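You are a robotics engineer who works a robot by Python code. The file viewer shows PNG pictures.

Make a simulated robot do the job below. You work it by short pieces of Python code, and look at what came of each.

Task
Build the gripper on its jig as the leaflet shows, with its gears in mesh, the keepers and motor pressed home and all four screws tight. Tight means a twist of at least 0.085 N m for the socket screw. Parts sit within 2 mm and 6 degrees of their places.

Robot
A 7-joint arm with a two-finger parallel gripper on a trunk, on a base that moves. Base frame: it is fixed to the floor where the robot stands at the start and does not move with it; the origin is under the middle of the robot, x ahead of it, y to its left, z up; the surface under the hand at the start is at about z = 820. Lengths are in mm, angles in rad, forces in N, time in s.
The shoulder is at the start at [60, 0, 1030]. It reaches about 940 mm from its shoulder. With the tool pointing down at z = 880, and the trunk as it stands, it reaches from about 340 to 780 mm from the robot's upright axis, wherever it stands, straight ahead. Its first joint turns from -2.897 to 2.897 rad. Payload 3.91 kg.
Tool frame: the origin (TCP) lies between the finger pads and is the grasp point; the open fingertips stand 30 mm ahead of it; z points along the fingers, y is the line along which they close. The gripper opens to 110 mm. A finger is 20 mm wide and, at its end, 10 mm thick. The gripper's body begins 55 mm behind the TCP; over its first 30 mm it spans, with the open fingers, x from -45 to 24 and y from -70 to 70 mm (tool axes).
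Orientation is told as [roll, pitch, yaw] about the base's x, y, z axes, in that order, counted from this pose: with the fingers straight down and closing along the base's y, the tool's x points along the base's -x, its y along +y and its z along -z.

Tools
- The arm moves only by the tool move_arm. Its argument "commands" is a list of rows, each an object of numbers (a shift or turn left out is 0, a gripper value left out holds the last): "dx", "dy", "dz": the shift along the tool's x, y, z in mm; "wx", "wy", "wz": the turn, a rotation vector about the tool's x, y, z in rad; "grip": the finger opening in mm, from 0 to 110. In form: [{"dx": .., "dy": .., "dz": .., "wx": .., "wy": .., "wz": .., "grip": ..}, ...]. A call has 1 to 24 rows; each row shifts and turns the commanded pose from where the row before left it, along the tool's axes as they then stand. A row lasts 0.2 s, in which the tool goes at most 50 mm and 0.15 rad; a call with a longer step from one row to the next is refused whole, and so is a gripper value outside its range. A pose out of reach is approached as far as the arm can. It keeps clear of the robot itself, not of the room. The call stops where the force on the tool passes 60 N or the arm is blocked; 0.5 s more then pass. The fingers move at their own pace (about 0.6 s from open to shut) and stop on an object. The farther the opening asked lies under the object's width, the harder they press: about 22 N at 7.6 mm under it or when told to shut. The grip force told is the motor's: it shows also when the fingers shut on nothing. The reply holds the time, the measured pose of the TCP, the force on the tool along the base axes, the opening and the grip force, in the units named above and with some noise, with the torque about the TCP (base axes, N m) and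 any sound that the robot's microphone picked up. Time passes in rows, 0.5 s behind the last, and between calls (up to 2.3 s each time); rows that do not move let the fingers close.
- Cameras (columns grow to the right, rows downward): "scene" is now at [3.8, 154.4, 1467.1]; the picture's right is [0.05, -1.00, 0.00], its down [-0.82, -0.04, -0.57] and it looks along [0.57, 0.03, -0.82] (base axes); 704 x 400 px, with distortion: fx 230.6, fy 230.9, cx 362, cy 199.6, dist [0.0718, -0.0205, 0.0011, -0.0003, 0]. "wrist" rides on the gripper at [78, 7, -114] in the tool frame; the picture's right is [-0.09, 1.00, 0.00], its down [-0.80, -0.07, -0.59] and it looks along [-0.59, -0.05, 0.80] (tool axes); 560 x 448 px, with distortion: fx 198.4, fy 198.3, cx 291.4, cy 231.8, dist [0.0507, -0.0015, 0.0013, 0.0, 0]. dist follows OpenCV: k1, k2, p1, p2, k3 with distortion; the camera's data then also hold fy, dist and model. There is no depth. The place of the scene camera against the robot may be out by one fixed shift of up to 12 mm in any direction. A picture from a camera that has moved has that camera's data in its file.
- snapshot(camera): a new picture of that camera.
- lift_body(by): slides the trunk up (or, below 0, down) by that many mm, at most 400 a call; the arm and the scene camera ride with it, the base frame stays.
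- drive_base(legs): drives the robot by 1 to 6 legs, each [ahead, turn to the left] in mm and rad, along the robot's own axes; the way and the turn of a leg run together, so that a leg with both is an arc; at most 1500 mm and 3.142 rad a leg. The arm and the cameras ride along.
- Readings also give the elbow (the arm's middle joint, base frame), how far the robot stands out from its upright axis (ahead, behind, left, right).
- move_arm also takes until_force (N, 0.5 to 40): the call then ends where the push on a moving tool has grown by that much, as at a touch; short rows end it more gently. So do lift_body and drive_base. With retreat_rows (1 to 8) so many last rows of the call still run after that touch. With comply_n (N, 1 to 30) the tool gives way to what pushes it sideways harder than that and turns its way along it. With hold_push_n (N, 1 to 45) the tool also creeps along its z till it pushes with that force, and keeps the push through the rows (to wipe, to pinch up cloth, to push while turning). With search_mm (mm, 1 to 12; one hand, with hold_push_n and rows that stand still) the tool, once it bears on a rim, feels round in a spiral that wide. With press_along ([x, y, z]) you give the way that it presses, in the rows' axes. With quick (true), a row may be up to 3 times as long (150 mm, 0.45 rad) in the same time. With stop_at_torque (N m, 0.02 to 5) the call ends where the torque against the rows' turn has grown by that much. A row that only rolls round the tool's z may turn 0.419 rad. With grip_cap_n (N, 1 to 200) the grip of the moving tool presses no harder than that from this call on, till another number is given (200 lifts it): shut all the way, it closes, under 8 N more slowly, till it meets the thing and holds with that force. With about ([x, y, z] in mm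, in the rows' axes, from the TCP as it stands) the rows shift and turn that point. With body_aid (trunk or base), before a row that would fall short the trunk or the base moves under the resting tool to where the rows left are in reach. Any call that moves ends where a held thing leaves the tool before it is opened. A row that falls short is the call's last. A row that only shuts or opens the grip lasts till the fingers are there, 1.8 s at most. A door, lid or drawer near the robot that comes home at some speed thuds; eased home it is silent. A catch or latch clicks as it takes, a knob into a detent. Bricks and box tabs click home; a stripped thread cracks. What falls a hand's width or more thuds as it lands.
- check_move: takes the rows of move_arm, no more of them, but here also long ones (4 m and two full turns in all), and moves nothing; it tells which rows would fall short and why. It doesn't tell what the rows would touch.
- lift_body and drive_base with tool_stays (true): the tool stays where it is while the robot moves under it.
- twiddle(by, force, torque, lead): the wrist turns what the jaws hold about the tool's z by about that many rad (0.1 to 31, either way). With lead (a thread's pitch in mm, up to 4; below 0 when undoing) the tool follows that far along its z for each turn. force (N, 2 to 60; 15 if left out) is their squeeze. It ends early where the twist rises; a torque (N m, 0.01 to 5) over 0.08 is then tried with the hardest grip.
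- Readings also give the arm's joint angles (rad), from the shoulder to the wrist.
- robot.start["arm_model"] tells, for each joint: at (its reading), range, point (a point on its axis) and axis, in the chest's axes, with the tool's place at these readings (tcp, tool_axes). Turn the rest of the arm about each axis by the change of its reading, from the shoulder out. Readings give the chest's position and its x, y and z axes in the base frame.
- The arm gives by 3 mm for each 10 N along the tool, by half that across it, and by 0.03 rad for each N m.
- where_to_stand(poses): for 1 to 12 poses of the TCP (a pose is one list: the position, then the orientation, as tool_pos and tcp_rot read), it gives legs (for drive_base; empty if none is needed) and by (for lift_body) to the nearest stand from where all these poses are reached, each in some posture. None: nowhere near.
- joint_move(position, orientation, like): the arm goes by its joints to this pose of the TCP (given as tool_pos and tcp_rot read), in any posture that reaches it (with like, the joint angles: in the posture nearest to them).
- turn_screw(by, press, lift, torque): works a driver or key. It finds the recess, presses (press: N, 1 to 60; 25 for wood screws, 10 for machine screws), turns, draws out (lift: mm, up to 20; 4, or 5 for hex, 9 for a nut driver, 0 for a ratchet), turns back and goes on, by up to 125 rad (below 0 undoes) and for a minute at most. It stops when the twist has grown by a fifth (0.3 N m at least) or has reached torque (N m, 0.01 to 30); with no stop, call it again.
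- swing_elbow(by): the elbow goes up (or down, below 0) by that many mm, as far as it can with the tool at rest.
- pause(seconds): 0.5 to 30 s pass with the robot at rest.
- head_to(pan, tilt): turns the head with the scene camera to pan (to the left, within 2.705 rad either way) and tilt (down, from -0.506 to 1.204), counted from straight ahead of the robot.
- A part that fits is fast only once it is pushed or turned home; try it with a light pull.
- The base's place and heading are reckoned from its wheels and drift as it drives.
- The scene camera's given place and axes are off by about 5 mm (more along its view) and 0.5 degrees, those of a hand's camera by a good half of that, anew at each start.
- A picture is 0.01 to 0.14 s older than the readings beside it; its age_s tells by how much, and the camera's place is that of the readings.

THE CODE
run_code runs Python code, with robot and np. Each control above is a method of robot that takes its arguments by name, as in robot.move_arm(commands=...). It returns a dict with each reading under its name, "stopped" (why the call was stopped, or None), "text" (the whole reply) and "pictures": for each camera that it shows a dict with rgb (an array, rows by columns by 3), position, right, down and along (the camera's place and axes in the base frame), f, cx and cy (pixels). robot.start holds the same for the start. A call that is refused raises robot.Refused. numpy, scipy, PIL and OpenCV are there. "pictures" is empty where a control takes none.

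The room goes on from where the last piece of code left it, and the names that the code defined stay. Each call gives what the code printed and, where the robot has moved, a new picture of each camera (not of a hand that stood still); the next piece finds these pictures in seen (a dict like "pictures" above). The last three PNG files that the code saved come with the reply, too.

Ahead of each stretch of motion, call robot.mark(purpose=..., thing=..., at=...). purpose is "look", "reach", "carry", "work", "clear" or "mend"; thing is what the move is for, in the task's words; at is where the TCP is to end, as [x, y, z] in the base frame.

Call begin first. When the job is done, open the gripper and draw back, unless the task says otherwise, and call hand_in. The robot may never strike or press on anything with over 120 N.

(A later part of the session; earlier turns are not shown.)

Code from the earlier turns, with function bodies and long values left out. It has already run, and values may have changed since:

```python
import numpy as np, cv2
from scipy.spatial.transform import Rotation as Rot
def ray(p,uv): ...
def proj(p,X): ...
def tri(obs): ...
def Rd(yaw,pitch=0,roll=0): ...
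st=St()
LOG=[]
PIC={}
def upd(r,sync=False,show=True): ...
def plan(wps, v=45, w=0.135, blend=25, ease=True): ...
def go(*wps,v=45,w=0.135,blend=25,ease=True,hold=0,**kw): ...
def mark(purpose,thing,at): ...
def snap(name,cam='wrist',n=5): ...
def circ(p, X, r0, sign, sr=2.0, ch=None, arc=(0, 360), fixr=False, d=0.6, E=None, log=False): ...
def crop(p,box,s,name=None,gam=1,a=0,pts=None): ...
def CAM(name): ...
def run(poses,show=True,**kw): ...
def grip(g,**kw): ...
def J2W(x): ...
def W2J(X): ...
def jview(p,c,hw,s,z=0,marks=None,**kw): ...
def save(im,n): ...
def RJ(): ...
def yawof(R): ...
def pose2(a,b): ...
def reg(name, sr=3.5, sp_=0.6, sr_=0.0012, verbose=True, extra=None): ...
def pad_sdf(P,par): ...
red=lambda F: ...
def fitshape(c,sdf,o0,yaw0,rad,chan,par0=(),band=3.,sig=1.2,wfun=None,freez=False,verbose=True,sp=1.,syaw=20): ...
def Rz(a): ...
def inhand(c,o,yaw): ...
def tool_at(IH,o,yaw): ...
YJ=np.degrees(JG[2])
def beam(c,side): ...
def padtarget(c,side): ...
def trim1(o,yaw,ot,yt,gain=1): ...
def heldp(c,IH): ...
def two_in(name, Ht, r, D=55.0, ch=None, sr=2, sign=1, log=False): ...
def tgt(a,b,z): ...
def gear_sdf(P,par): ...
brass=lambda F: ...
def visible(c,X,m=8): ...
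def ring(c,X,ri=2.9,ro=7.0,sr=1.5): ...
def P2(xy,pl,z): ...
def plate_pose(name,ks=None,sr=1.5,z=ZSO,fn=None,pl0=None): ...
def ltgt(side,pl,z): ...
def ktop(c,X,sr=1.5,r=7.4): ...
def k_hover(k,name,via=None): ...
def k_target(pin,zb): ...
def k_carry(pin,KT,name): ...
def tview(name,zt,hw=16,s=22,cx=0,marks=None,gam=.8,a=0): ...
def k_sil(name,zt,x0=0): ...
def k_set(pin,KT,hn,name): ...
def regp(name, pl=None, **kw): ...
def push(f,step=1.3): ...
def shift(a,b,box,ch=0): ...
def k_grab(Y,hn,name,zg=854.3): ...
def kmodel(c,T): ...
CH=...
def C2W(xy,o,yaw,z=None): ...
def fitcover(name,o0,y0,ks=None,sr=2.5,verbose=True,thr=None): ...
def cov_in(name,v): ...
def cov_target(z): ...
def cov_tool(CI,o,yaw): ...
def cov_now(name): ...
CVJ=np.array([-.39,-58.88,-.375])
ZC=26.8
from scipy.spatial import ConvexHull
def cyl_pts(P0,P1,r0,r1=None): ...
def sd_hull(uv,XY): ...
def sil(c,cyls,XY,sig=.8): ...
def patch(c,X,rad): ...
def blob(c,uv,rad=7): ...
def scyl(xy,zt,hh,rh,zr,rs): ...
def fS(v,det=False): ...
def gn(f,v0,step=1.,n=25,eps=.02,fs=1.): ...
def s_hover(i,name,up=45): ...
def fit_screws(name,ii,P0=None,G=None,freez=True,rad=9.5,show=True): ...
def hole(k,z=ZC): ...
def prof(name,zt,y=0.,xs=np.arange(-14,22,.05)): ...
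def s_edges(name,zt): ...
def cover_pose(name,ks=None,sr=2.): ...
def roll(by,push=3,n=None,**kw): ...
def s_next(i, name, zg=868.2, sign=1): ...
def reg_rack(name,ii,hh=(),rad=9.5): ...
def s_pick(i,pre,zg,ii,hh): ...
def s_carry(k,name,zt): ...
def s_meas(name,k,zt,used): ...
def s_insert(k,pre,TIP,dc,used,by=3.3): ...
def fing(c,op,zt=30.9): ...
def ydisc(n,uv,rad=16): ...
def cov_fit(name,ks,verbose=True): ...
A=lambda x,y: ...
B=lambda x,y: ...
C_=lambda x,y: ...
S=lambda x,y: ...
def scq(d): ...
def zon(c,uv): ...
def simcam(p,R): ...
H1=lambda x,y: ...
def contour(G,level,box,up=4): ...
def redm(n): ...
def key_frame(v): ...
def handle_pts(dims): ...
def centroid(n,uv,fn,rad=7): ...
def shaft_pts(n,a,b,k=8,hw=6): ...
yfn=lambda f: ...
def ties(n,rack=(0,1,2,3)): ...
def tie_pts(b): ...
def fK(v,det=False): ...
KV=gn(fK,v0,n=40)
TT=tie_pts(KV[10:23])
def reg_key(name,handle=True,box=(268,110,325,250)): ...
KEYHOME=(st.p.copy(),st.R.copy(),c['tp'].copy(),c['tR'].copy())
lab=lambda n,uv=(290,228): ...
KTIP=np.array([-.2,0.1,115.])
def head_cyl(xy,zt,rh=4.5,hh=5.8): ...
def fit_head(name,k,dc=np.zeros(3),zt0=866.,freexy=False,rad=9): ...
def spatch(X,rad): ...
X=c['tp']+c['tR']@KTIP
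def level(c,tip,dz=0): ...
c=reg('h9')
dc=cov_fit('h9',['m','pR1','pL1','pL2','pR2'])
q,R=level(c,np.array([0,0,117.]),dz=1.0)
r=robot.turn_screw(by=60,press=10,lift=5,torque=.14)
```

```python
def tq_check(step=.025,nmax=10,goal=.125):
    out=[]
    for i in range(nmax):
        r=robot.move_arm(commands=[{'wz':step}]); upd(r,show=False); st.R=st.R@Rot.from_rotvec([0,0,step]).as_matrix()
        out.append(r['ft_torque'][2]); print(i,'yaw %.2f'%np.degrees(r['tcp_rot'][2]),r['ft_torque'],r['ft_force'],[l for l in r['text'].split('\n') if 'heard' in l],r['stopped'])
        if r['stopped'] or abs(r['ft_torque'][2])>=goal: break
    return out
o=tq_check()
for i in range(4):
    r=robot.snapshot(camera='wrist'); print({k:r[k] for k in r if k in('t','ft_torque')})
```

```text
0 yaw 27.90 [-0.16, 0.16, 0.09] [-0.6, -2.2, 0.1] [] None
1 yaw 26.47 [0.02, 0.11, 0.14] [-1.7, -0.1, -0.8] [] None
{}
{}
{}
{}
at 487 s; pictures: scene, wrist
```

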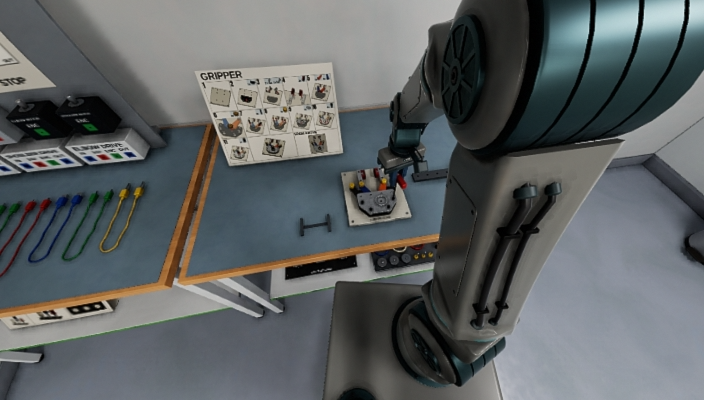

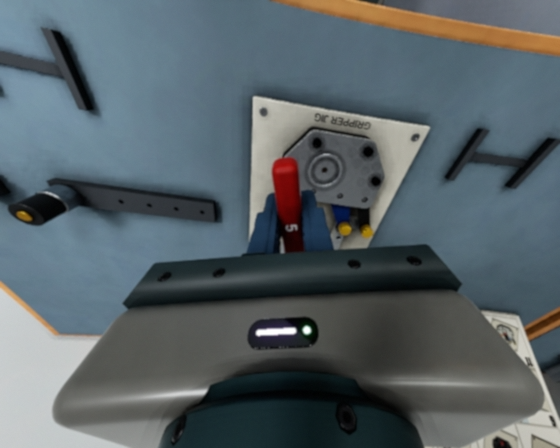

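```python
for i in range(2):
    r=robot.pause(seconds=.5); upd(r,show=False); print(r['ft_torque'],r['ft_force'])
snap('h10',n=8); c=reg('h10'); dc=cov_fit('h10',['m','pR1','pL1','pL2']); print('seated screw in tool',c['tR'].T@(np.r_[(hole('so1')+dc)[:2],861.3]-c['tp']),c['tp'],np.degrees(c['tR'][:2,2]))
SEAT={'so1':c['tp'][2]}
def key_to(k,name,z=985.5,back=.045):
    # ease the twist, draw out, go over screw k with the tool plumb
    c=CAM(list(PIC)[-1]); R1=st.R@Rot.from_rotvec([0,0,-back]).as_matrix(); R=Rd(yawof(R1))
    off=c['tp']-st.p; q=np.r_[(hole(k)+DC)[:2],z]-off*[1,1,0]-R@(KTIP*[1,1,0]); mark('carry','hex key',q)
    p0=st.p.copy(); ps=[(p0,R1,None)]; st_R=st.R.copy(); st.R=R1
    ps+=plan([(p0+[0,0,11],R1),(p0+[0,0,26],R1),(q+[0,0,12],R),(q,R)],v=30,blend=10); st.R=st_R; ps+=[(q,R,None)]*2
    run(ps); snap(name,n=8); return reg(name)
DC=RJ()@np.array([.65,-.05,0])
c=key_to('so3','h11')
dc=cov_fit('h11',['m','pR1','pR2','pL1','pL2']); print(c['tR'].T@(np.r_[(hole('so3')+dc)[:2],865.5]-c['tp']),np.degrees(c['tR'][:2,2]))
print(fit_head('h11','so1',dc,862.),fit_head('h11','so2',dc,865.))
save(crop(PIC['h11'],(200,120,360,250),7,gam=.6,a=.5),'/tmp/b.png')
```

```text
[-0.04, 0.15, 0.17] [-1.1, -0.6, -1.7]
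[-0.02, 0.13, 0.17] [-0.3, -1.2, 1.0]
reg h10 [29  0 31  0] med 0.06 dp [-0.11  0.88  0.73] [0.03 0.   0.06] sd [0.61 0.28 0.22] tp-cmd [1.22 0.15 0.06]
   cover [('m', [0.59, -0.02], 4.1), ('pL1', [0.76, 0.06], 3.3), ('pL2', [0.63, 0.38], 3.3)] -> [0.64 0.1  0.  ]
seated screw in tool [  1.02  -0.33 110.96] [433.42  65.15 972.26] [ 0.45 -0.15]
t 490.0 pos [385.8, 134.6, 985.3] rot [ 0.06  0.11 28.88] F [-0.1, 0.1, -0.2] T [-0.02, 0.02, -0.01] open 15.6 gf 21.7 | stop: None
    ['mean force: [-0.09, 0.09, -0.42]']
reg h11 [36 11 16  0] med 0.06 dp [-0.27  0.03  0.19] [-0.    0.01 -0.  ] sd [0.42 0.23 0.19] tp-cmd [-0.37  0.37 -0.56]
Traceback (most recent call last):
  File "code170", line 14, in <module>
    dc=cov_fit('h11',['m','pR1','pR2','pL1','pL2']); print(c['tR'].T@(np.r_[(hole('so3')+dc)[:2],865.5]-c['tp']),np.degrees(c['tR'][:2,2]))
  File "code151", line 10, in cov_fit
    w=np.array([max(k[2]-1.5,.1)**2 for k in K]); D=np.array(B)-A; m=D[np.argmin(np.linalg.norm(D[:,None]-D[None],axis=2).sum(1))]; w*=np.linalg.norm(D-m,axis=1)<.7
                                                                                 ~~~~~~~~~~~~~~^^^^^^^^^^^^^^^^^^^^^^^^^^
numpy.exceptions.AxisError: axis 2 is out of bounds for array of dimension 2
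at 490 s; pictures: scene, wrist
```

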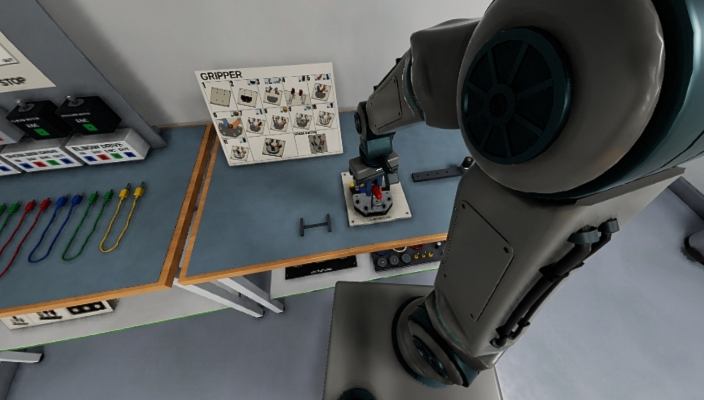

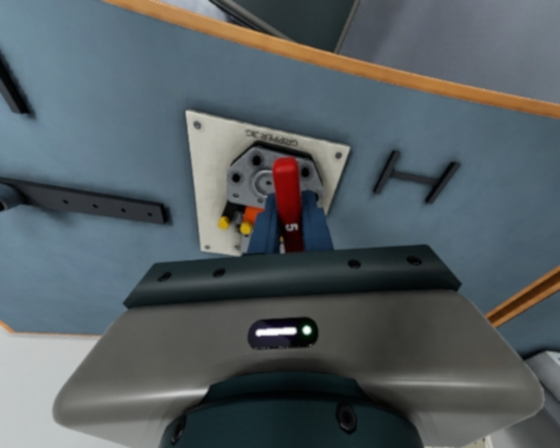

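```python
c=CAM('h11')
for k,z in (('so1',861.3),('so2',865.5),('so4',865.5)):
    v=fit_head('h11',k,DC,z); print(k,v.round(2))
def head_off(name,k,zt):
    c=CAM(name); X=hole(k)+DC; Xm=X+[0,0,4]; r=198*8.5/np.linalg.norm(Xm-c['position'])*(1+.35*np.linalg.norm(proj(c,Xm)-[291,232])/200); XY,g=patch(c,Xm,r)
    def f(v):
        m=sil(c,head_cyl(X[:2]+v[:2],zt,v[2],5.7),XY,.95); d=XY-XY.mean(0); A_=np.c_[1-m,(1-m)*d[:,0],(1-m)*d[:,1],m]; kk=np.linalg.lstsq(A_,g,rcond=None)[0]; return np.r_[(A_@kk-g)/kk[0]*12,(v[2]-4.7)/.2]
    return gn(f,[0,0,4.7])
for k,z in (('so1',861.3),('so2',865.5),('so4',865.5)): print(k,head_off('h11',k,z).round(2),head_off('h10',k,z).round(2) if k!='so1' else '')
print(circ(c,P2(CH['m'],CVJ,ZC)+DC,3.15,1,sr=1.5)[0]-P2(CH['m'],CVJ,ZC)-DC)
print(c['tR'].T@(np.r_[(hole('so3')+DC)[:2],865.5]-c['tp']),np.degrees(c['tR'][:2,2]))
save(crop(PIC['h11'],(200,120,360,250),7,gam=.6,a=.5),'/tmp/b.png')
```

```text
code127:5: RuntimeWarning: invalid value encountered in divide
  r1=r0 if r1 is None else r1; a=np.array(P1,float)-P0; a/=np.linalg.norm(a); e=np.cross(a,[1,0,0.]) if abs(a[0])<.9 else np.cross(a,[0,1.,0]); e/=np.linalg.norm(e); f=np.cross(a,e)
Traceback (most recent call last):
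  File "code129", line 3, in <lambda>
    s=optimize.least_squares(lambda d:f(v0+(d-1)*stp),np.ones(len(v0)),loss='soft_l1',f_scale=fs,diff_step=None,max_nfev=n,bounds=(-7,9))
                                      ~^^^^^^^^^^^^^^
  File "code163", line 6, in f
    m=sil(c,head_cyl(X[:2]+v[1:3],v[0],v[3]),XY,.95); d=XY-XY.mean(0); rr=(d**2).sum(1); A_=np.c_[1-m,(1-m)*d[:,0],(1-m)*d[:,1],m]; kk=np.linalg.lstsq(A_,g,rcond=None)[0]; return np.r_[(A_@kk-g)/kk[0]*12,v[1:3]/(2 if freexy else .15),(v[3]-4.7)/.1]
  File "code127", line 11, in sil
    d=np.min([sd_hull(proj(c,cyl_pts(*k)),XY) for k in cyls],0); return .5*(1-erf(d/sig/np.sqrt(2)))
              ~~~~~~~^^^^^^^^^^^^^^^^^^^^^^^^
  File "code127", line 9, in sd_hull
    E=ConvexHull(uv).equations; return (XY@E[:,:2].T+E[:,2]).max(1)
      ~~~~~~~~~~^^^^
ValueError: Points cannot contain NaN
at 490 s; pictures: none, as the robot has not moved
```

```python
def head_cyl(xy,zt,rh=4.5,hh=5.8):
    zc=828.7+ZC; o=[(np.r_[xy,zt],np.r_[xy,min(max(zt-hh,zc),zt-.5)],rh)]
    if zt-hh>zc+.05: o.append((np.r_[xy,zt-hh],np.r_[xy,zc],2.6))
    return o
def head_off(name,k,zt):
    c=CAM(name); X=hole(k)+DC; Xm=X+[0,0,4]; r=198*8.5/np.linalg.norm(Xm-c['position'])*(1+.35*np.linalg.norm(proj(c,Xm)-[291,232])/200); XY,g=patch(c,Xm,r)
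    def f(v):
        m=sil(c,head_cyl(X[:2]+v[:2],zt,v[2],5.7),XY,.95); d=XY-XY.mean(0); A_=np.c_[1-m,(1-m)*d[:,0],(1-m)*d[:,1],m]; kk=np.linalg.lstsq(A_,g,rcond=None)[0]; return np.r_[(A_@kk-g)/kk[0]*12,(v[2]-4.7)/.2]
    return gn(f,[0,0,4.7])
c=CAM('h11')
for k,z in (('so1',861.3),('so2',865.5),('so4',865.5)): print(k,head_off('h11',k,z).round(2),head_off('h10',k,z).round(2) if k!='so1' else '')
print(circ(c,P2(CH['m'],CVJ,ZC)+DC,3.15,1,sr=1.5)[0]-P2(CH['m'],CVJ,ZC)-DC)
print(c['tR'].T@(np.r_[(hole('so3')+DC)[:2],865.5]-c['tp']),np.degrees(c['tR'][:2,2]))
save(crop(PIC['h11'],(200,120,360,250),7,gam=.6,a=.5),'/tmp/b.png')
```

```text
so1 [ 2.44 -3.57  5.16] 
so2 [ 1.94 -2.11  5.13] [0.12 0.76 4.61]
so4 [1.92 7.17 7.62] [ 0.16 -0.03  4.67]
[-6.8   2.85  0.  ]
[ -1.65  -0.99 119.44] [-0.1   0.02]
at 490 s; pictures: b.png
```

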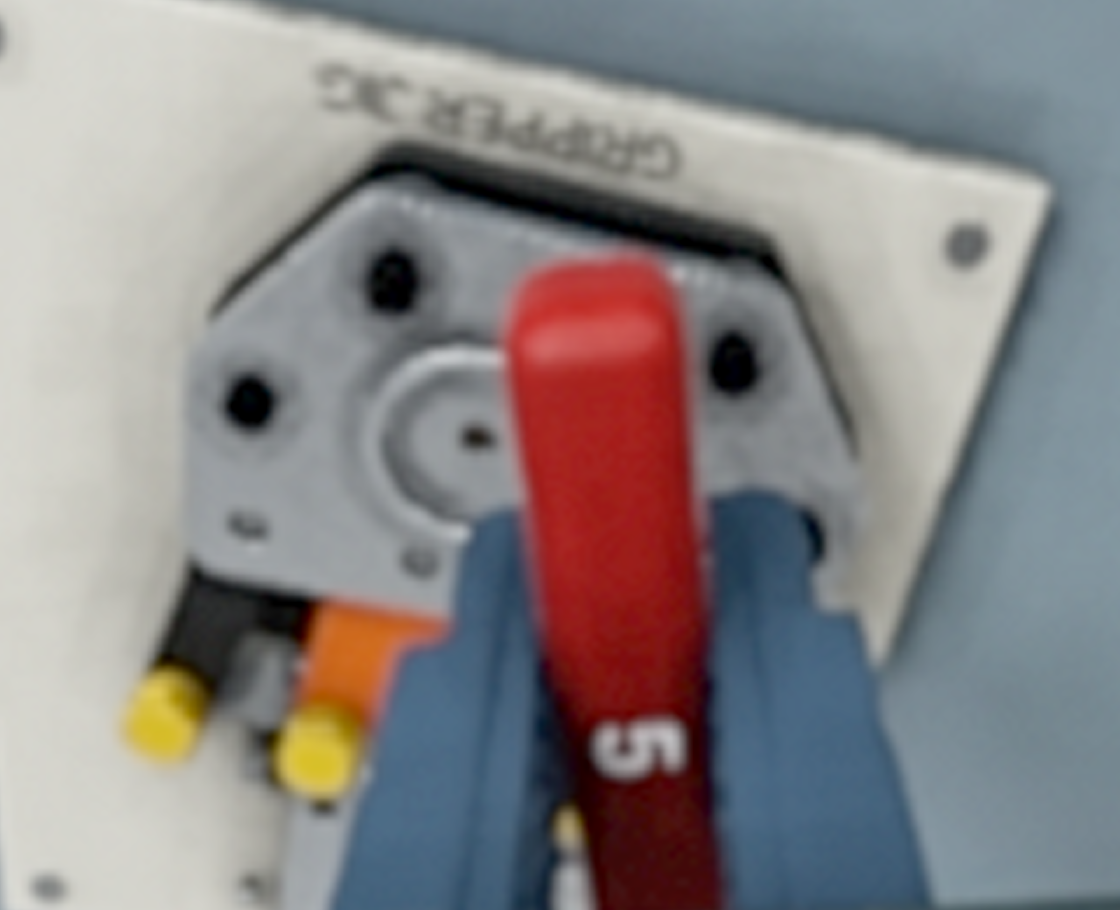

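```python
snap('sc12',cam='scene',n=12)
mk=[([*W2J(P2(CH[k],CVJ,ZC)+DC)],3.2) for k in CH]
save(np.hstack([jview(CAM(n),(0,-10),(100,110),3.6,z=ZC,marks=mk,gam=.65,a=.6) for n in ('h10','h11')]),'/tmp/a.png')
save(np.hstack([crop(PIC[n],(335,155,420,230),8.5,gam=.7,a=.4) for n in ('sc11','sc12')]),'/tmp/b.png')
print(LOG[-1]['text'])
```

```text
t: 490.0
tool_pos: [385.8, 134.6, 985.3]
tcp_rot: [0.001, 0.002, 0.504]
ft_force: [-0.1, 0.1, -0.2]
mean force: [-0.09, 0.09, -0.42]
ft_torque: [-0.02, 0.02, -0.01]
opening: 15.6
grasp_force: 21.7
joint angles: [-0.719, 0.108, -0.347, 2.243, 0.052, 0.798, -0.168]
elbow: [125.1, 40.1, 1406.4]
joints allow a turn about the tool's z of: [4.363, -2.793]
trunk travel left (down, up): [-479.0, 131.0]
robot x, y, heading: [-1.7, -0.4, 0.003]
stands out: [443.0, 250.0, 258.0, 258.0]
chest position: [0.0, -0.8, 1034.1]
chest axes: [[1.0, 0.0, -0.0001], [0.0, 1.0, -0.0002], [0.0001, 0.0002, 1.0]]
head pan, tilt: [0.052, 0.969]
at 490 s; pictures: a.png, b.png
```

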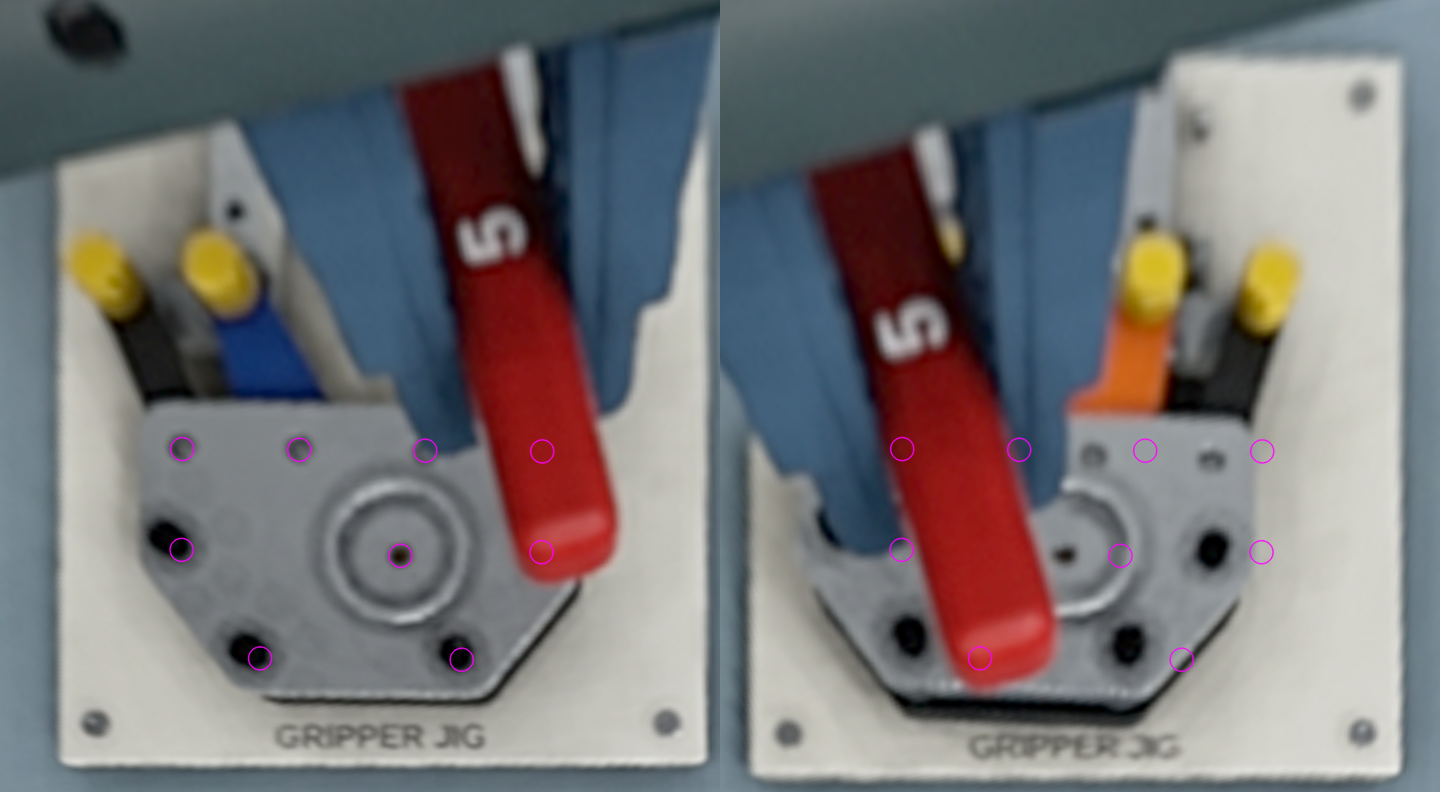

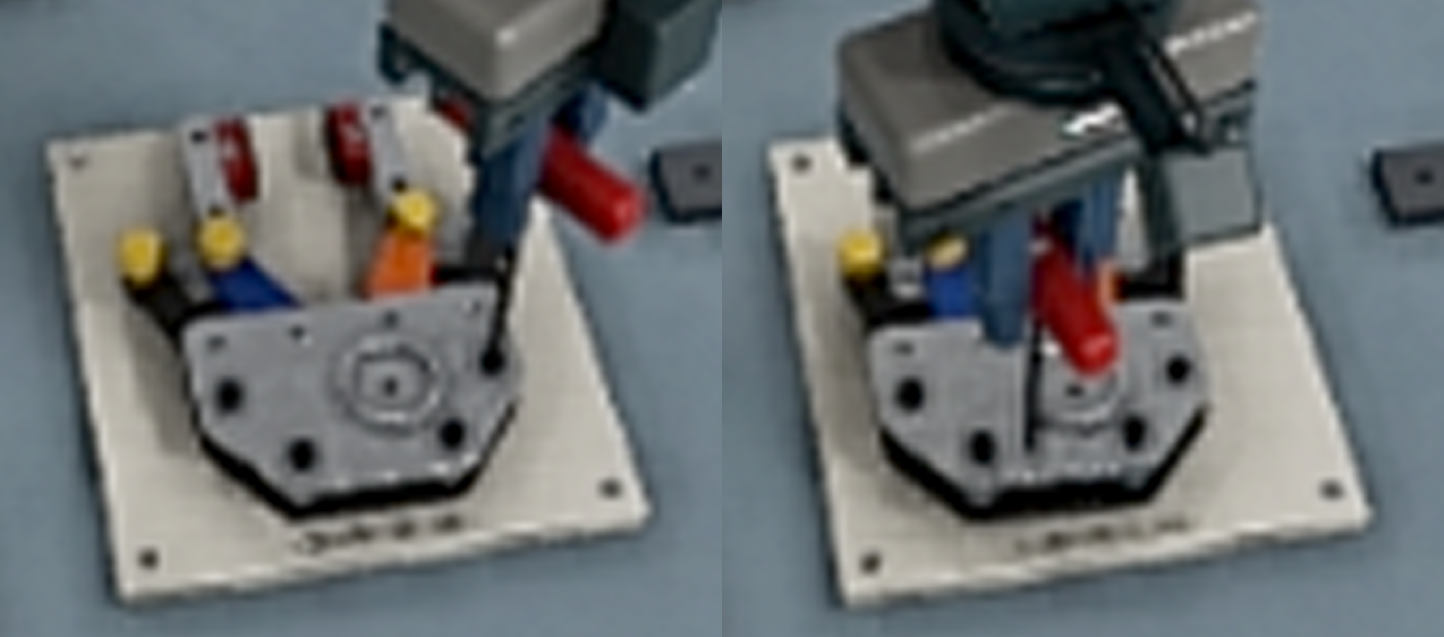

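```python
save(np.hstack([jview(CAM(n),(0,0),(95,110),3.8,z=0,gam=.8,a=.8,grid=20) for n in ('jig1','jig6')]),'/tmp/a.png')
save(np.hstack([jview(CAM(n),(0,45),(95,62),4,z=0,gam=.8,a=.8,grid=20) for n in ('s0g','h9')]),'/tmp/b.png')
for k in ('PINS','PIN','FLT','FRT','PADP','PLT','BM','JG'): print(k,globals()[k])
```

```text
PINS {'bL2': (-49.7, -25), 'bL1': (-17.4, -25), 'bR1': (17.4, -25), 'bR2': (49.7, -25), 'fL2': (-71.8, 25.5), 'fL1': (-39.6, 25.5), 'fR1': (39.6, 25.5), 'fR2': (71.8, 25.5)}
PIN {'bL2': (-49.8, -24.3), 'bL1': (-17.35, -24.8), 'bR1': (17.9, -24.9), 'bR2': (50.4, -25.1), 'fL2': (-72.35, 25.4), 'fL1': (-39.85, 25.6), 'fR1': (39.5, 25.2), 'fR2': array([71.6, 25.1])}
FLT [[-38.05  47.7   16.  ]
 [-38.05  87.7   16.  ]]
FRT [[38.05 47.7  18.3 ]
 [38.05 87.7  18.3 ]]
PADP [15.    5.5   3.1   7.4   2.05 -1.25]
PLT [-24.9  77.7  18.3]
BM {'bh1': array([32.01,  0.  ,  0.  ]), 'bh2': array([-32.01,   0.  ,  -0.  ]), 'so1': array([49.64,  5.99, 13.19]), 'so2': array([ 27.64, -23.75,  13.18]), 'so3': array([-28.25, -23.65,  13.18]), 'so4': array([-49.96,   6.24,  13.18]), 'bp1': array([49.62, 33.91, 16.16]), 'bp2': array([17.32, 34.03, 16.15]), 'bp3': array([-17.51,  34.2 ,  16.16]), 'bp4': array([-49.71,  34.24,  16.15]), 'bp5': array([10.59,  4.89,  4.77])}
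JG [474.26 125.1    0.22 110.06 100.   828.7    0.18]
at 490 s; pictures: a.png, b.png
```

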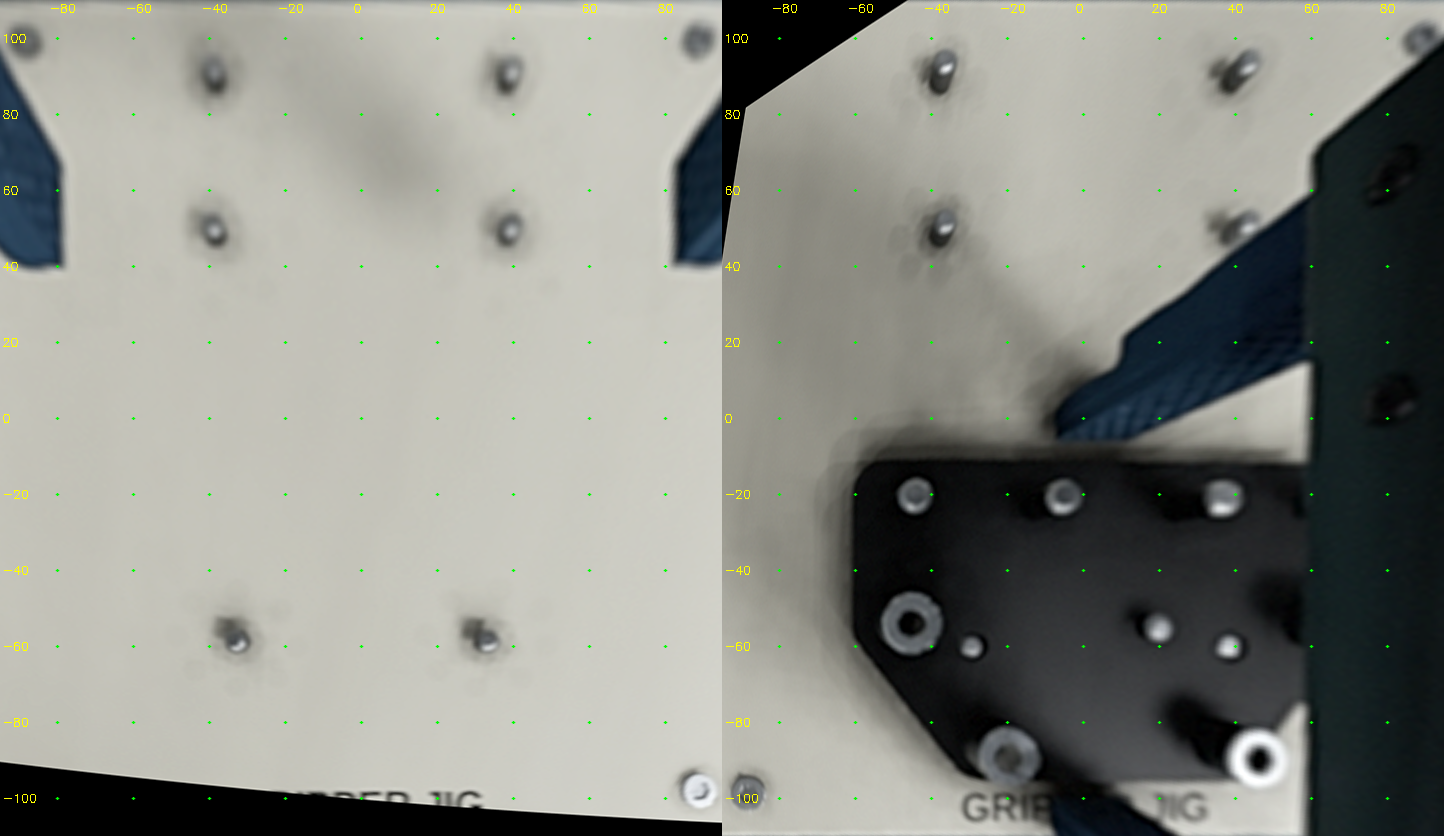

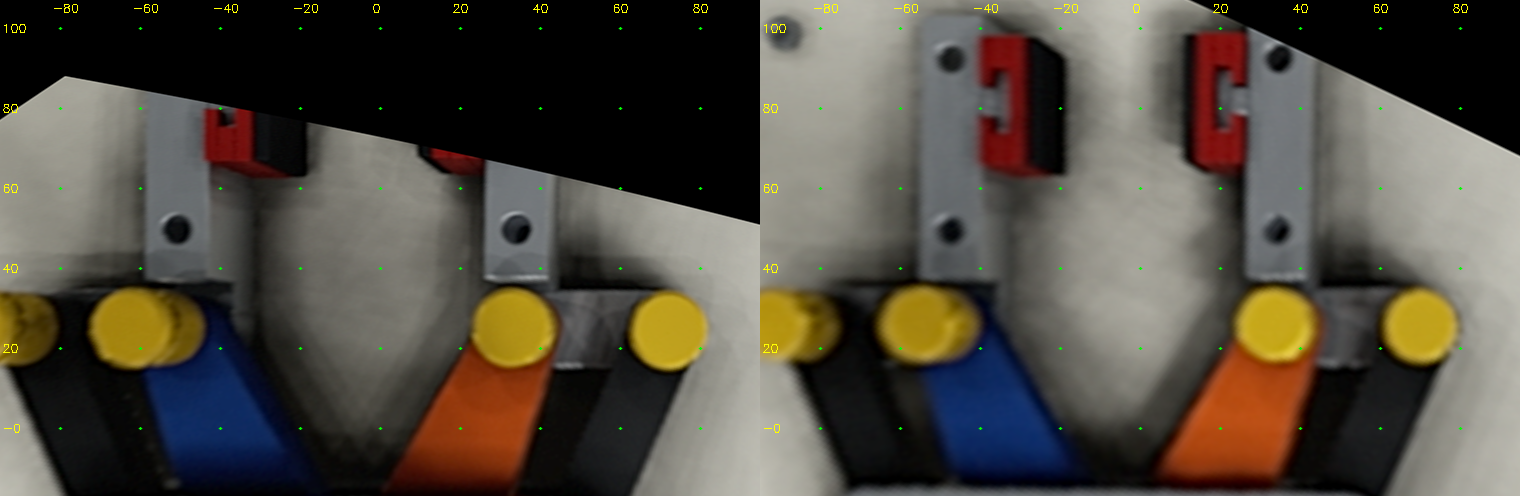

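```python
q=J2W([95,55,0]); q[2]=1008
mark('mend','gripper assembly',q)
go((st.p+[0,0,22],None),(q,Rd(YJ)),hold=1,v=35)
snap('x1',n=10); c=reg('x1'); snap('sc13',cam='scene',n=12)
save(crop(PIC['x1'],(290,40,480,250),5.5,gam=.6,a=.6),'/tmp/a.png')
save(crop(PIC['sc13'],(335,155,420,230),12,gam=.7,a=.4),'/tmp/b.png')
```

```text
t 492.1 pos [550.6, 45.7, 1007.2] rot [ 0.29 -0.23 12.95] F [-0.6, 0.0, -1.0] T [-0.01, 0.0, 0.01] open 15.6 gf 21.9 | stop: None
reg x1 [23 27 27  0] med 0.06 dp [-0.54  0.67 -1.08] [ 0.02  0.   -0.01] sd [0.29 0.24 0.28] tp-cmd [ 0.79  0.89 -0.96]
at 492 s; pictures: scene, wrist, a.png, b.png
```

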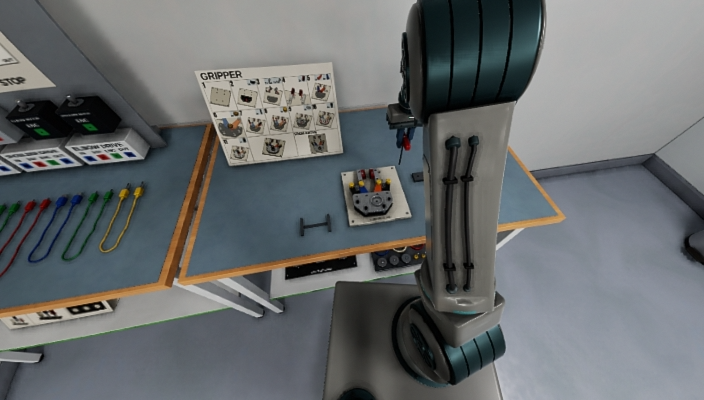

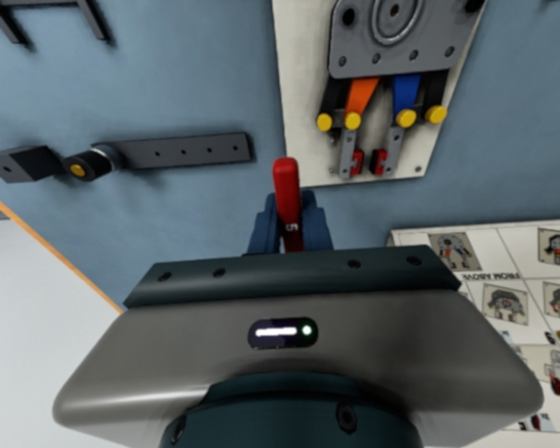

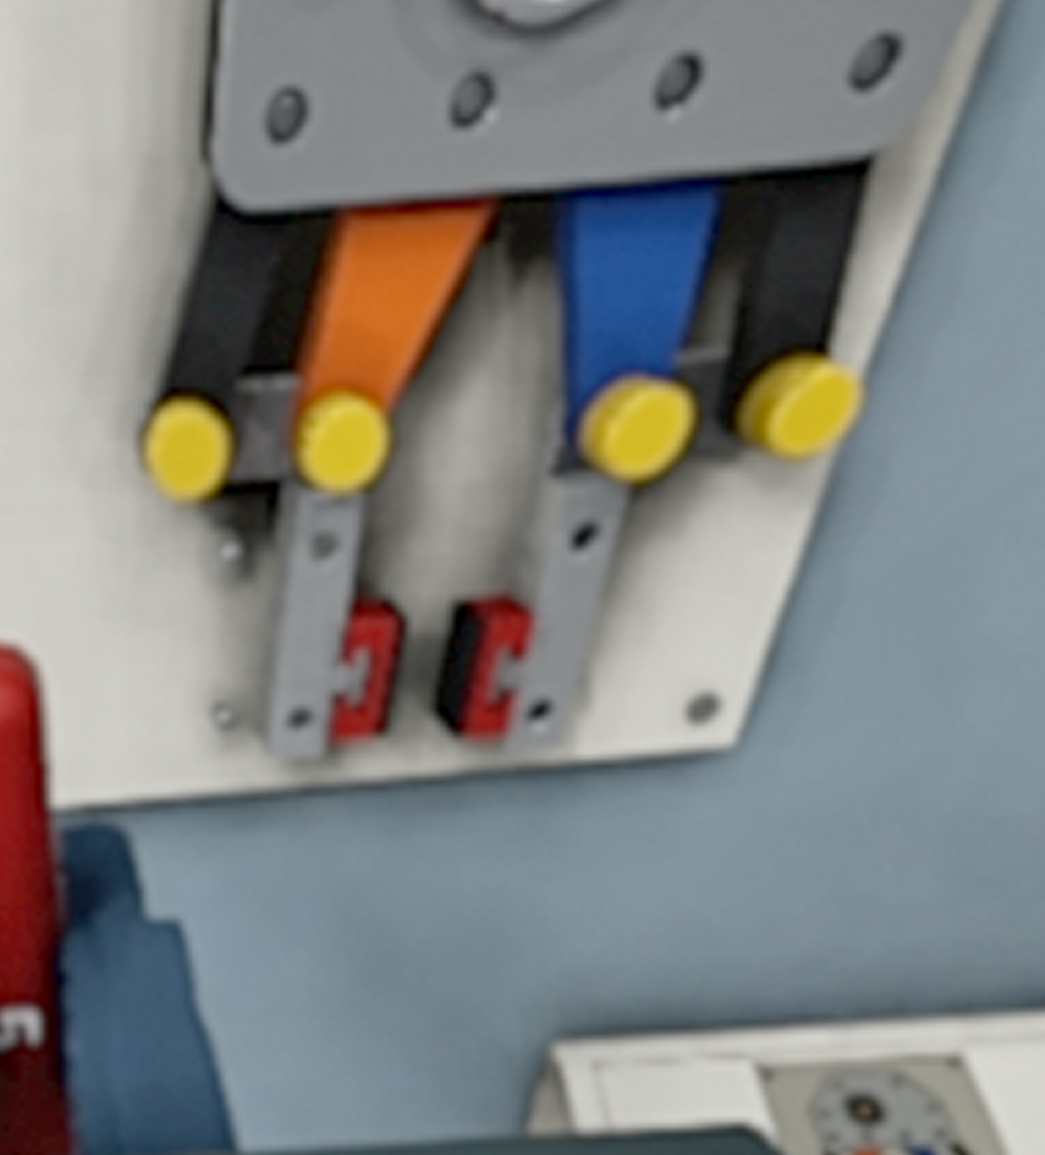

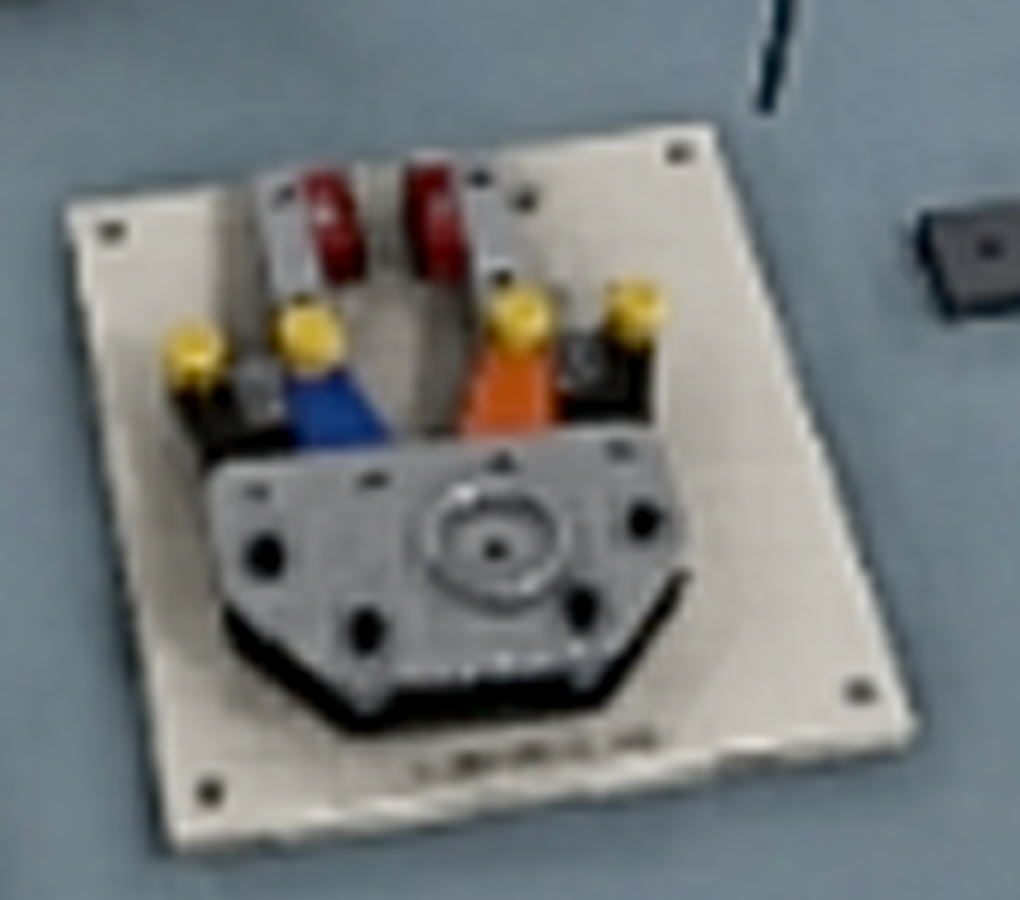

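```python
cx1,c11=CAM('x1'),CAM('h11')
X1=lambda x,y:np.array([290+x/5.5,40+y/5.5]); H11=lambda x,y:np.array([200+x/7,120+y/7]); S13=lambda x,y:np.array([335+x/12,155+y/12])
sc=dict(PIC['sc13'])
# scene camera: fit on the jig's corner screws
cs=[(J2W([-89,99,0]),S13(112,230)),(J2W([89,99,0]),S13(680,152)),(J2W([-89,-98.5,0]),S13(208,793)),(J2W([89,-98.5,0]),S13(860,691))]
def scq(d):
    q=dict(sc); q['position']=sc['position']+d[:3]; D=Rot.from_rotvec(d[3:]*.001).as_matrix()
    for k in ('right','down','along'): q[k]=D@sc[k]
    return q
d=gn(lambda d:np.r_[np.concatenate([proj(scq(d),X)-uv for X,uv in cs])/.15,(d[:3]-[-7,-12,0])/5,d[3:]/6],[-7,-12,0,0,0,0.],step=2); sq=scq(d); print(d.round(1),[np.round(proj(sq,X)-uv,2).tolist() for X,uv in cs])
dark=lambda f:np.clip(np.median(f.mean(2))*.9-f.mean(2),0,None)
OC=[(cx1,'pR2',X1(287,114)),(cx1,'pR1',X1(473,100)),(cx1,'pL1',X1(679,81)),(cx1,'pL2',X1(876,62)),(cx1,'m',centroid('x1',(395,9),dark,6)),
    (c11,'pR2',H11(248,524)),(c11,'pR1',H11(420,560)),(c11,'m',H11(478,437)),(sq,'m',S13(494,550)),(sq,'pL2',S13(257,492)),(sq,'pL1',S13(374,480)),(sq,'pR1',S13(503,464)),(sq,'pR2',S13(620,450))]
OS=[(c11,'so1',3.,H11(250,400)),(c11,'so2',6.,H11(392,284)),(c11,'so3',6.,H11(733,363)),(sq,'so1',3.,S13(644,522)),(sq,'so2',6.,S13(581,607)),(sq,'so3',6.,S13(366,629)),(sq,'so4',6.,S13(264,554))]
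def covw(v,p): return J2W(v[:3]+Rot.from_rotvec(np.radians(v[3:6])).apply(p))
def f(v): return np.concatenate([(proj(c_,covw(v,[*CH[k],0]))-uv)/.3 for c_,k,uv in OC]+[(proj(c_,covw(v,[*CH[k],h]))-uv)/.45 for c_,k,h,uv in OS])
CV=gn(f,[-14,-60,33,0,0,-2.]); J=gn.s.jac; print('cover',CV.round(2),np.sqrt(np.diag(np.linalg.inv(J.T@J))).round(2),f(CV).round(1))
for k,o in dict(fR2=[(cx1,X1(187,449)),(sq,S13(636,305)),(c11,H11(162,725))],fR1=[(cx1,X1(344,439)),(sq,S13(521,316)),(c11,H11(318,763))],fL1=[(cx1,X1(643,427)),(sq,S13(308,332))],fL2=[(cx1,X1(809,407)),(sq,S13(194,350))],
   Rh1=[(cx1,X1(324,545)),(sq,S13(500,279))],Rh2=[(cx1,X1(300,718)),(sq,S13(478,178))],Lh1=[(cx1,X1(584,535)),(sq,S13(300,300))],Lh2=[(cx1,X1(539,711)),(sq,S13(285,194))],pinR2=[(cx1,X1(224,716)),(sq,S13(525,197))]).items():
    X,res=tri(o); print(k,W2J(X).round(1),np.abs(res).max())
v=ray(sq,S13(765,108))[0]; o_=cx1['tp']; a=cx1['tR'][:,2]; t=np.linalg.lstsq(np.c_[v,-a],o_-sq['position'],rcond=None); print('tip z',t[0],np.sqrt(t[1]))
```

```text
[ -1.7 -13.1  -0.    2.3   1.3  -4.2] [[-0.1, 0.01], [0.05, 0.09], [0.02, -0.12], [0.01, 0.02]]
cover [-15.69 -61.6   34.95  -8.     0.13  -2.61] [0.13 0.1  0.4  0.76 0.38 0.14] [-0.4 -0.3 -0.2 -0.6 -0.3 -0.1 -0.  -0.4 -0.2  0.5 -0.1  0.   0.1  0.6  0.   0.6  0.2 -1.2 -0.6 -0.4 -0.1 -0.6 -0.6  0.  -0.5  0.4  0.1  0.5  0.8 -2.1  0.2
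 -0.8 -0.8 -0.6 -0.2 -0.4 -0.3 -0.1  0.3 -0.4]
fR2 [52.3 19.7 29.9] 0.22
fR1 [19.7 21.1 31.3] 0.75
fL1 [-40.6  25.3  30.7] 0.07
fL2 [-73.1  25.6  29.4] 0.06
Rh1 [19.1 43.6 19.7] 0.04
Rh2 [21.  83.8 18.7] 0.02
Lh1 [-39.4  47.6  18.1] 0.12
Lh2 [-37.3  86.9  20. ] 0.19
pinR2 [37.2 87.6  2.6] 0.06
tip z [801.74 114.14] [2.01]
at 492 s; pictures: none, as the robot has not moved
```

```python
def keyfit(n):
    E=contour(redm(n),.3,(268,145,312,225)); E=E[E[:,1]<188]; return E
def key_shift(n,ref='h5'):
    A_=keyfit(ref); E=keyfit(n); H_=ConvexHull(np.vstack([A_,A_[A_[:,1]>180]+[1.5,20]])).equations
    v=gn(lambda v:((E-v[:2])@H_[:,:2].T+H_[:,2]).max(1)-v[2],[0,0,0.]); 
    lb=lambda m:centroid(m,(291,227),lambda f:np.clip(f[...,1]-f[...,1].max()*.5,0,None)*(f[...,2]<f[...,0]+12)*(f[...,0]-f[...,1]<.3*f[...,0]),7.5)
    return v.round(2),(lb(n)-lb(ref)).round(2)
for n in ('h4','h6','h7','h10','h11','x1'): print(n,key_shift(n))
def key_home(name):
    p,R,tp,tR=KEYHOME; q=p+[0,0,46.5]; mark('carry','hex key',p)
    d=(st.p-q)*[1,1,0]; d/=np.linalg.norm(d)
    go((np.r_[st.p[:2]*.8+q[:2]*.2,1022],None),(q+[0,0,38]+d*20,R),(q,R),hold=2,v=42)
    snap(name,n=8); c=reg_key(name,handle=0); return c
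c=key_home('x2')
KT0=np.array([0.,0.2,114.5]); HOLEK=np.r_[KV[10:12],KV[14]]
print('home tip in tool',KEYHOME[3].T@(HOLEK-KEYHOME[2]))
trim1(c['tp']+c['tR']@KT0,0,HOLEK,0); print(np.degrees(c['tR'][:2,2]),np.degrees(KEYHOME[3][:2,2]))
save(crop(PIC['x2'],(250,110,340,210),9,gam=.6,a=.6,pts=proj(c,np.array([TT[k] for k in ('tnl','tfl','tfr','tnr','bnl','bnr','hole')]))),'/tmp/a.png')
```

```text
h4 (array([ 0.03, -0.94,  0.42]), array([-1.99,  0.64]))
h6 (array([-0.01, -0.35, -0.22]), array([ 0.01, -0.03]))
h7 (array([-0.32,  0.05, -0.8 ]), array([-2.26,  1.22]))
h10 (array([-0.49, -0.04, -0.08]), array([-1.67,  1.01]))
h11 (array([-0.2 , -0.39,  0.22]), array([-1.49,  0.42]))
x1 (array([-0.69, -0.41, -0.37]), array([ 0.37, -0.33]))
t 494.9 pos [614.4, -292.8, 979.0] rot [-0.17 -0.06 12.38] F [0.1, 1.0, -1.0] T [0.0, 0.0, -0.03] open 15.6 gf 21.8 | stop: None
    ['mean force: [0.3, 0.51, -0.67]']
reg_key x2 ['mot', 'r0', 'r1', 'r2', 'r3'] [ 0.97  0.19  0.31 -0.17 -0.03  0.36] rms 0.54 tp-cmd [ 1.38  1.42 -3.28]
home tip in tool [-0.15  0.04 73.48]
   off (jig axes) [-1.75  0.34  2.26] yaw 0.00
[ 0.12 -0.07] [-0.01 -0.06]
at 495 s; pictures: scene, wrist, a.png
```

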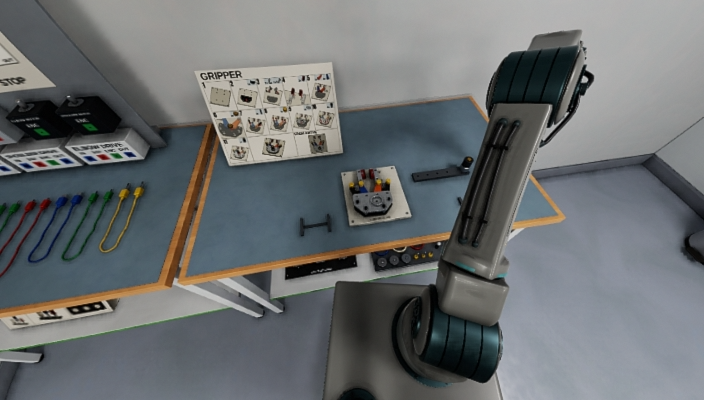

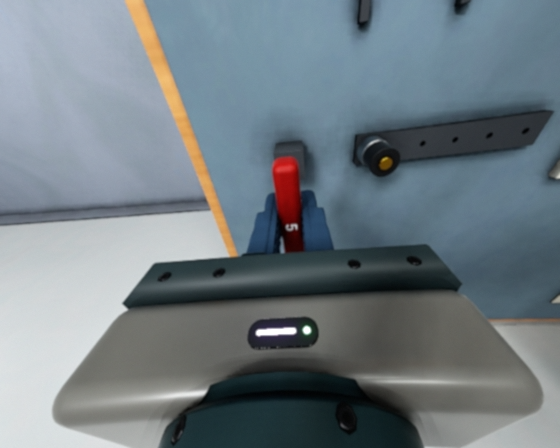

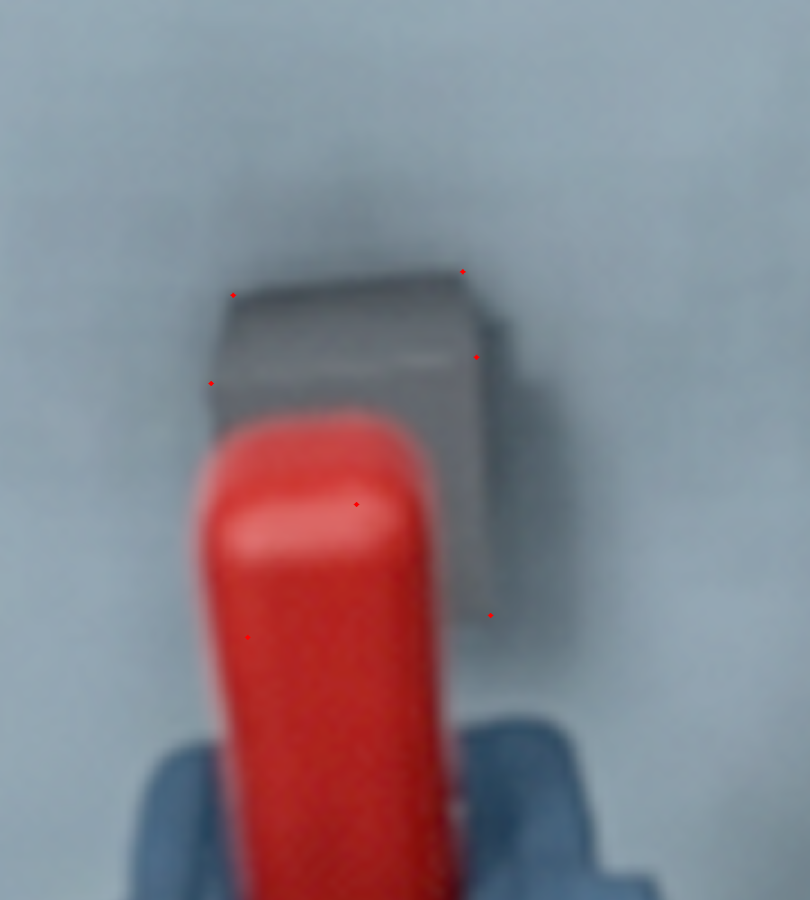

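```python
def key_in(name):
    c=CAM(name); X=c['tp']+c['tR']@KT0; q,R=trim1(X,0,np.r_[HOLEK[:2],X[2]],0,gain=.9); dz=c['tp'][2]-KEYHOME[2][2]
    zs=[0,0,1.5,3,5,7,10]+list(np.arange(14,dz-3,4.5))+list(np.arange(dz-2,dz+3,1.5))
    r=run([(q-[0,0,z],R,None) for z in zs],until_force=4)
    snap(name+'i',n=8); c=reg_key(name+'i',handle=0); print('above home',c['tp']-KEYHOME[2]); return c['tp'][2]-KEYHOME[2][2]
dz=key_in('x2')
```

```text
off (jig axes) [-1.75  0.34  0.  ] yaw 0.00
t 498.6 pos [613.5, -295.3, 935.3] rot [-0.17 -0.06 12.38] F [0.5, 0.3, 1.6] T [0.04, 0.02, 0.02] open 15.6 gf 22.3 | stop: None
reg_key x2i ['mot', 'r1', 'r2', 'r3'] [-0.26 -0.08 -0.45 -0.05 -0.16 -0.38] rms 0.27 tp-cmd [ 1.48  0.52 -0.78]
above home [ 0.02 -0.79  0.  ]
at 499 s; pictures: scene, wrist
```

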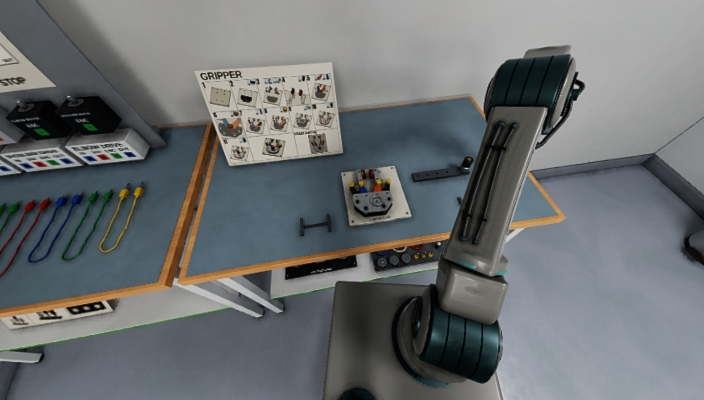

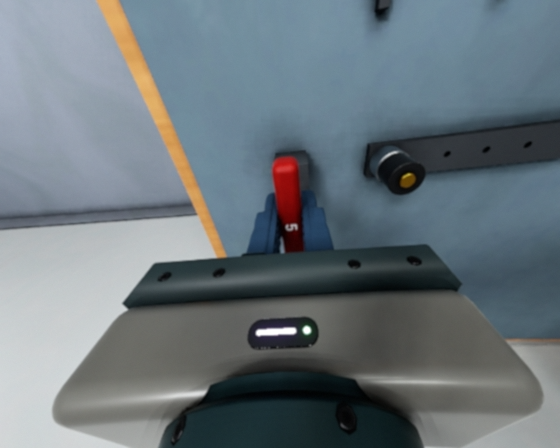

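```python
mark('clear','hex key',st.p+[0,0,50]); r=grip(28)
snap('x3',n=8)
X=J2W([19.2,45,0]); X[2]=899; mark('mend','right finger',np.r_[X[:2],871])
d=(st.p-X)*[1,1,0]; d/=np.linalg.norm(d)
go((st.p+[0,0,58],None),(X+[0,0,60]+d*60,Rd(YJ-2.5)),(X+[0,0,15],Rd(YJ-2.5)),(X,Rd(YJ-2.5)),hold=2)
snap('x4',n=10); c=reg('x4')
save(jview(c,(0,35),(95,75),6.5,z=18.3,gam=.7,a=.7,grid=10),'/tmp/a.png')
```

```text
t 499.1 pos [613.3, -294.7, 935.3] rot [-0.17 -0.06 12.38] F [0.0, -0.3, 0.3] T [-0.02, -0.01, -0.02] open 28.5 gf 0.1 | stop: None
    ['mean force: [-0.16, 0.18, 0.29]']
t 502.2 pos [523.9, 117.3, 900.1] rot [ 0.06  0.23 10.26] F [-0.3, 1.1, 0.2] T [0.0, 0.03, 0.04] open 28.5 gf 0.1 | stop: None
    ['mean force: [0.44, -0.03, -0.33]']
reg x4 [31 13 26  0] med 0.04 dp [ 0.56 -1.07 -0.6 ] [-0.04 -0.05  0.01] sd [0.21 0.18 0.09] tp-cmd [-0.01  1.63  0.37]
at 502 s; pictures: scene, wrist, a.png
```

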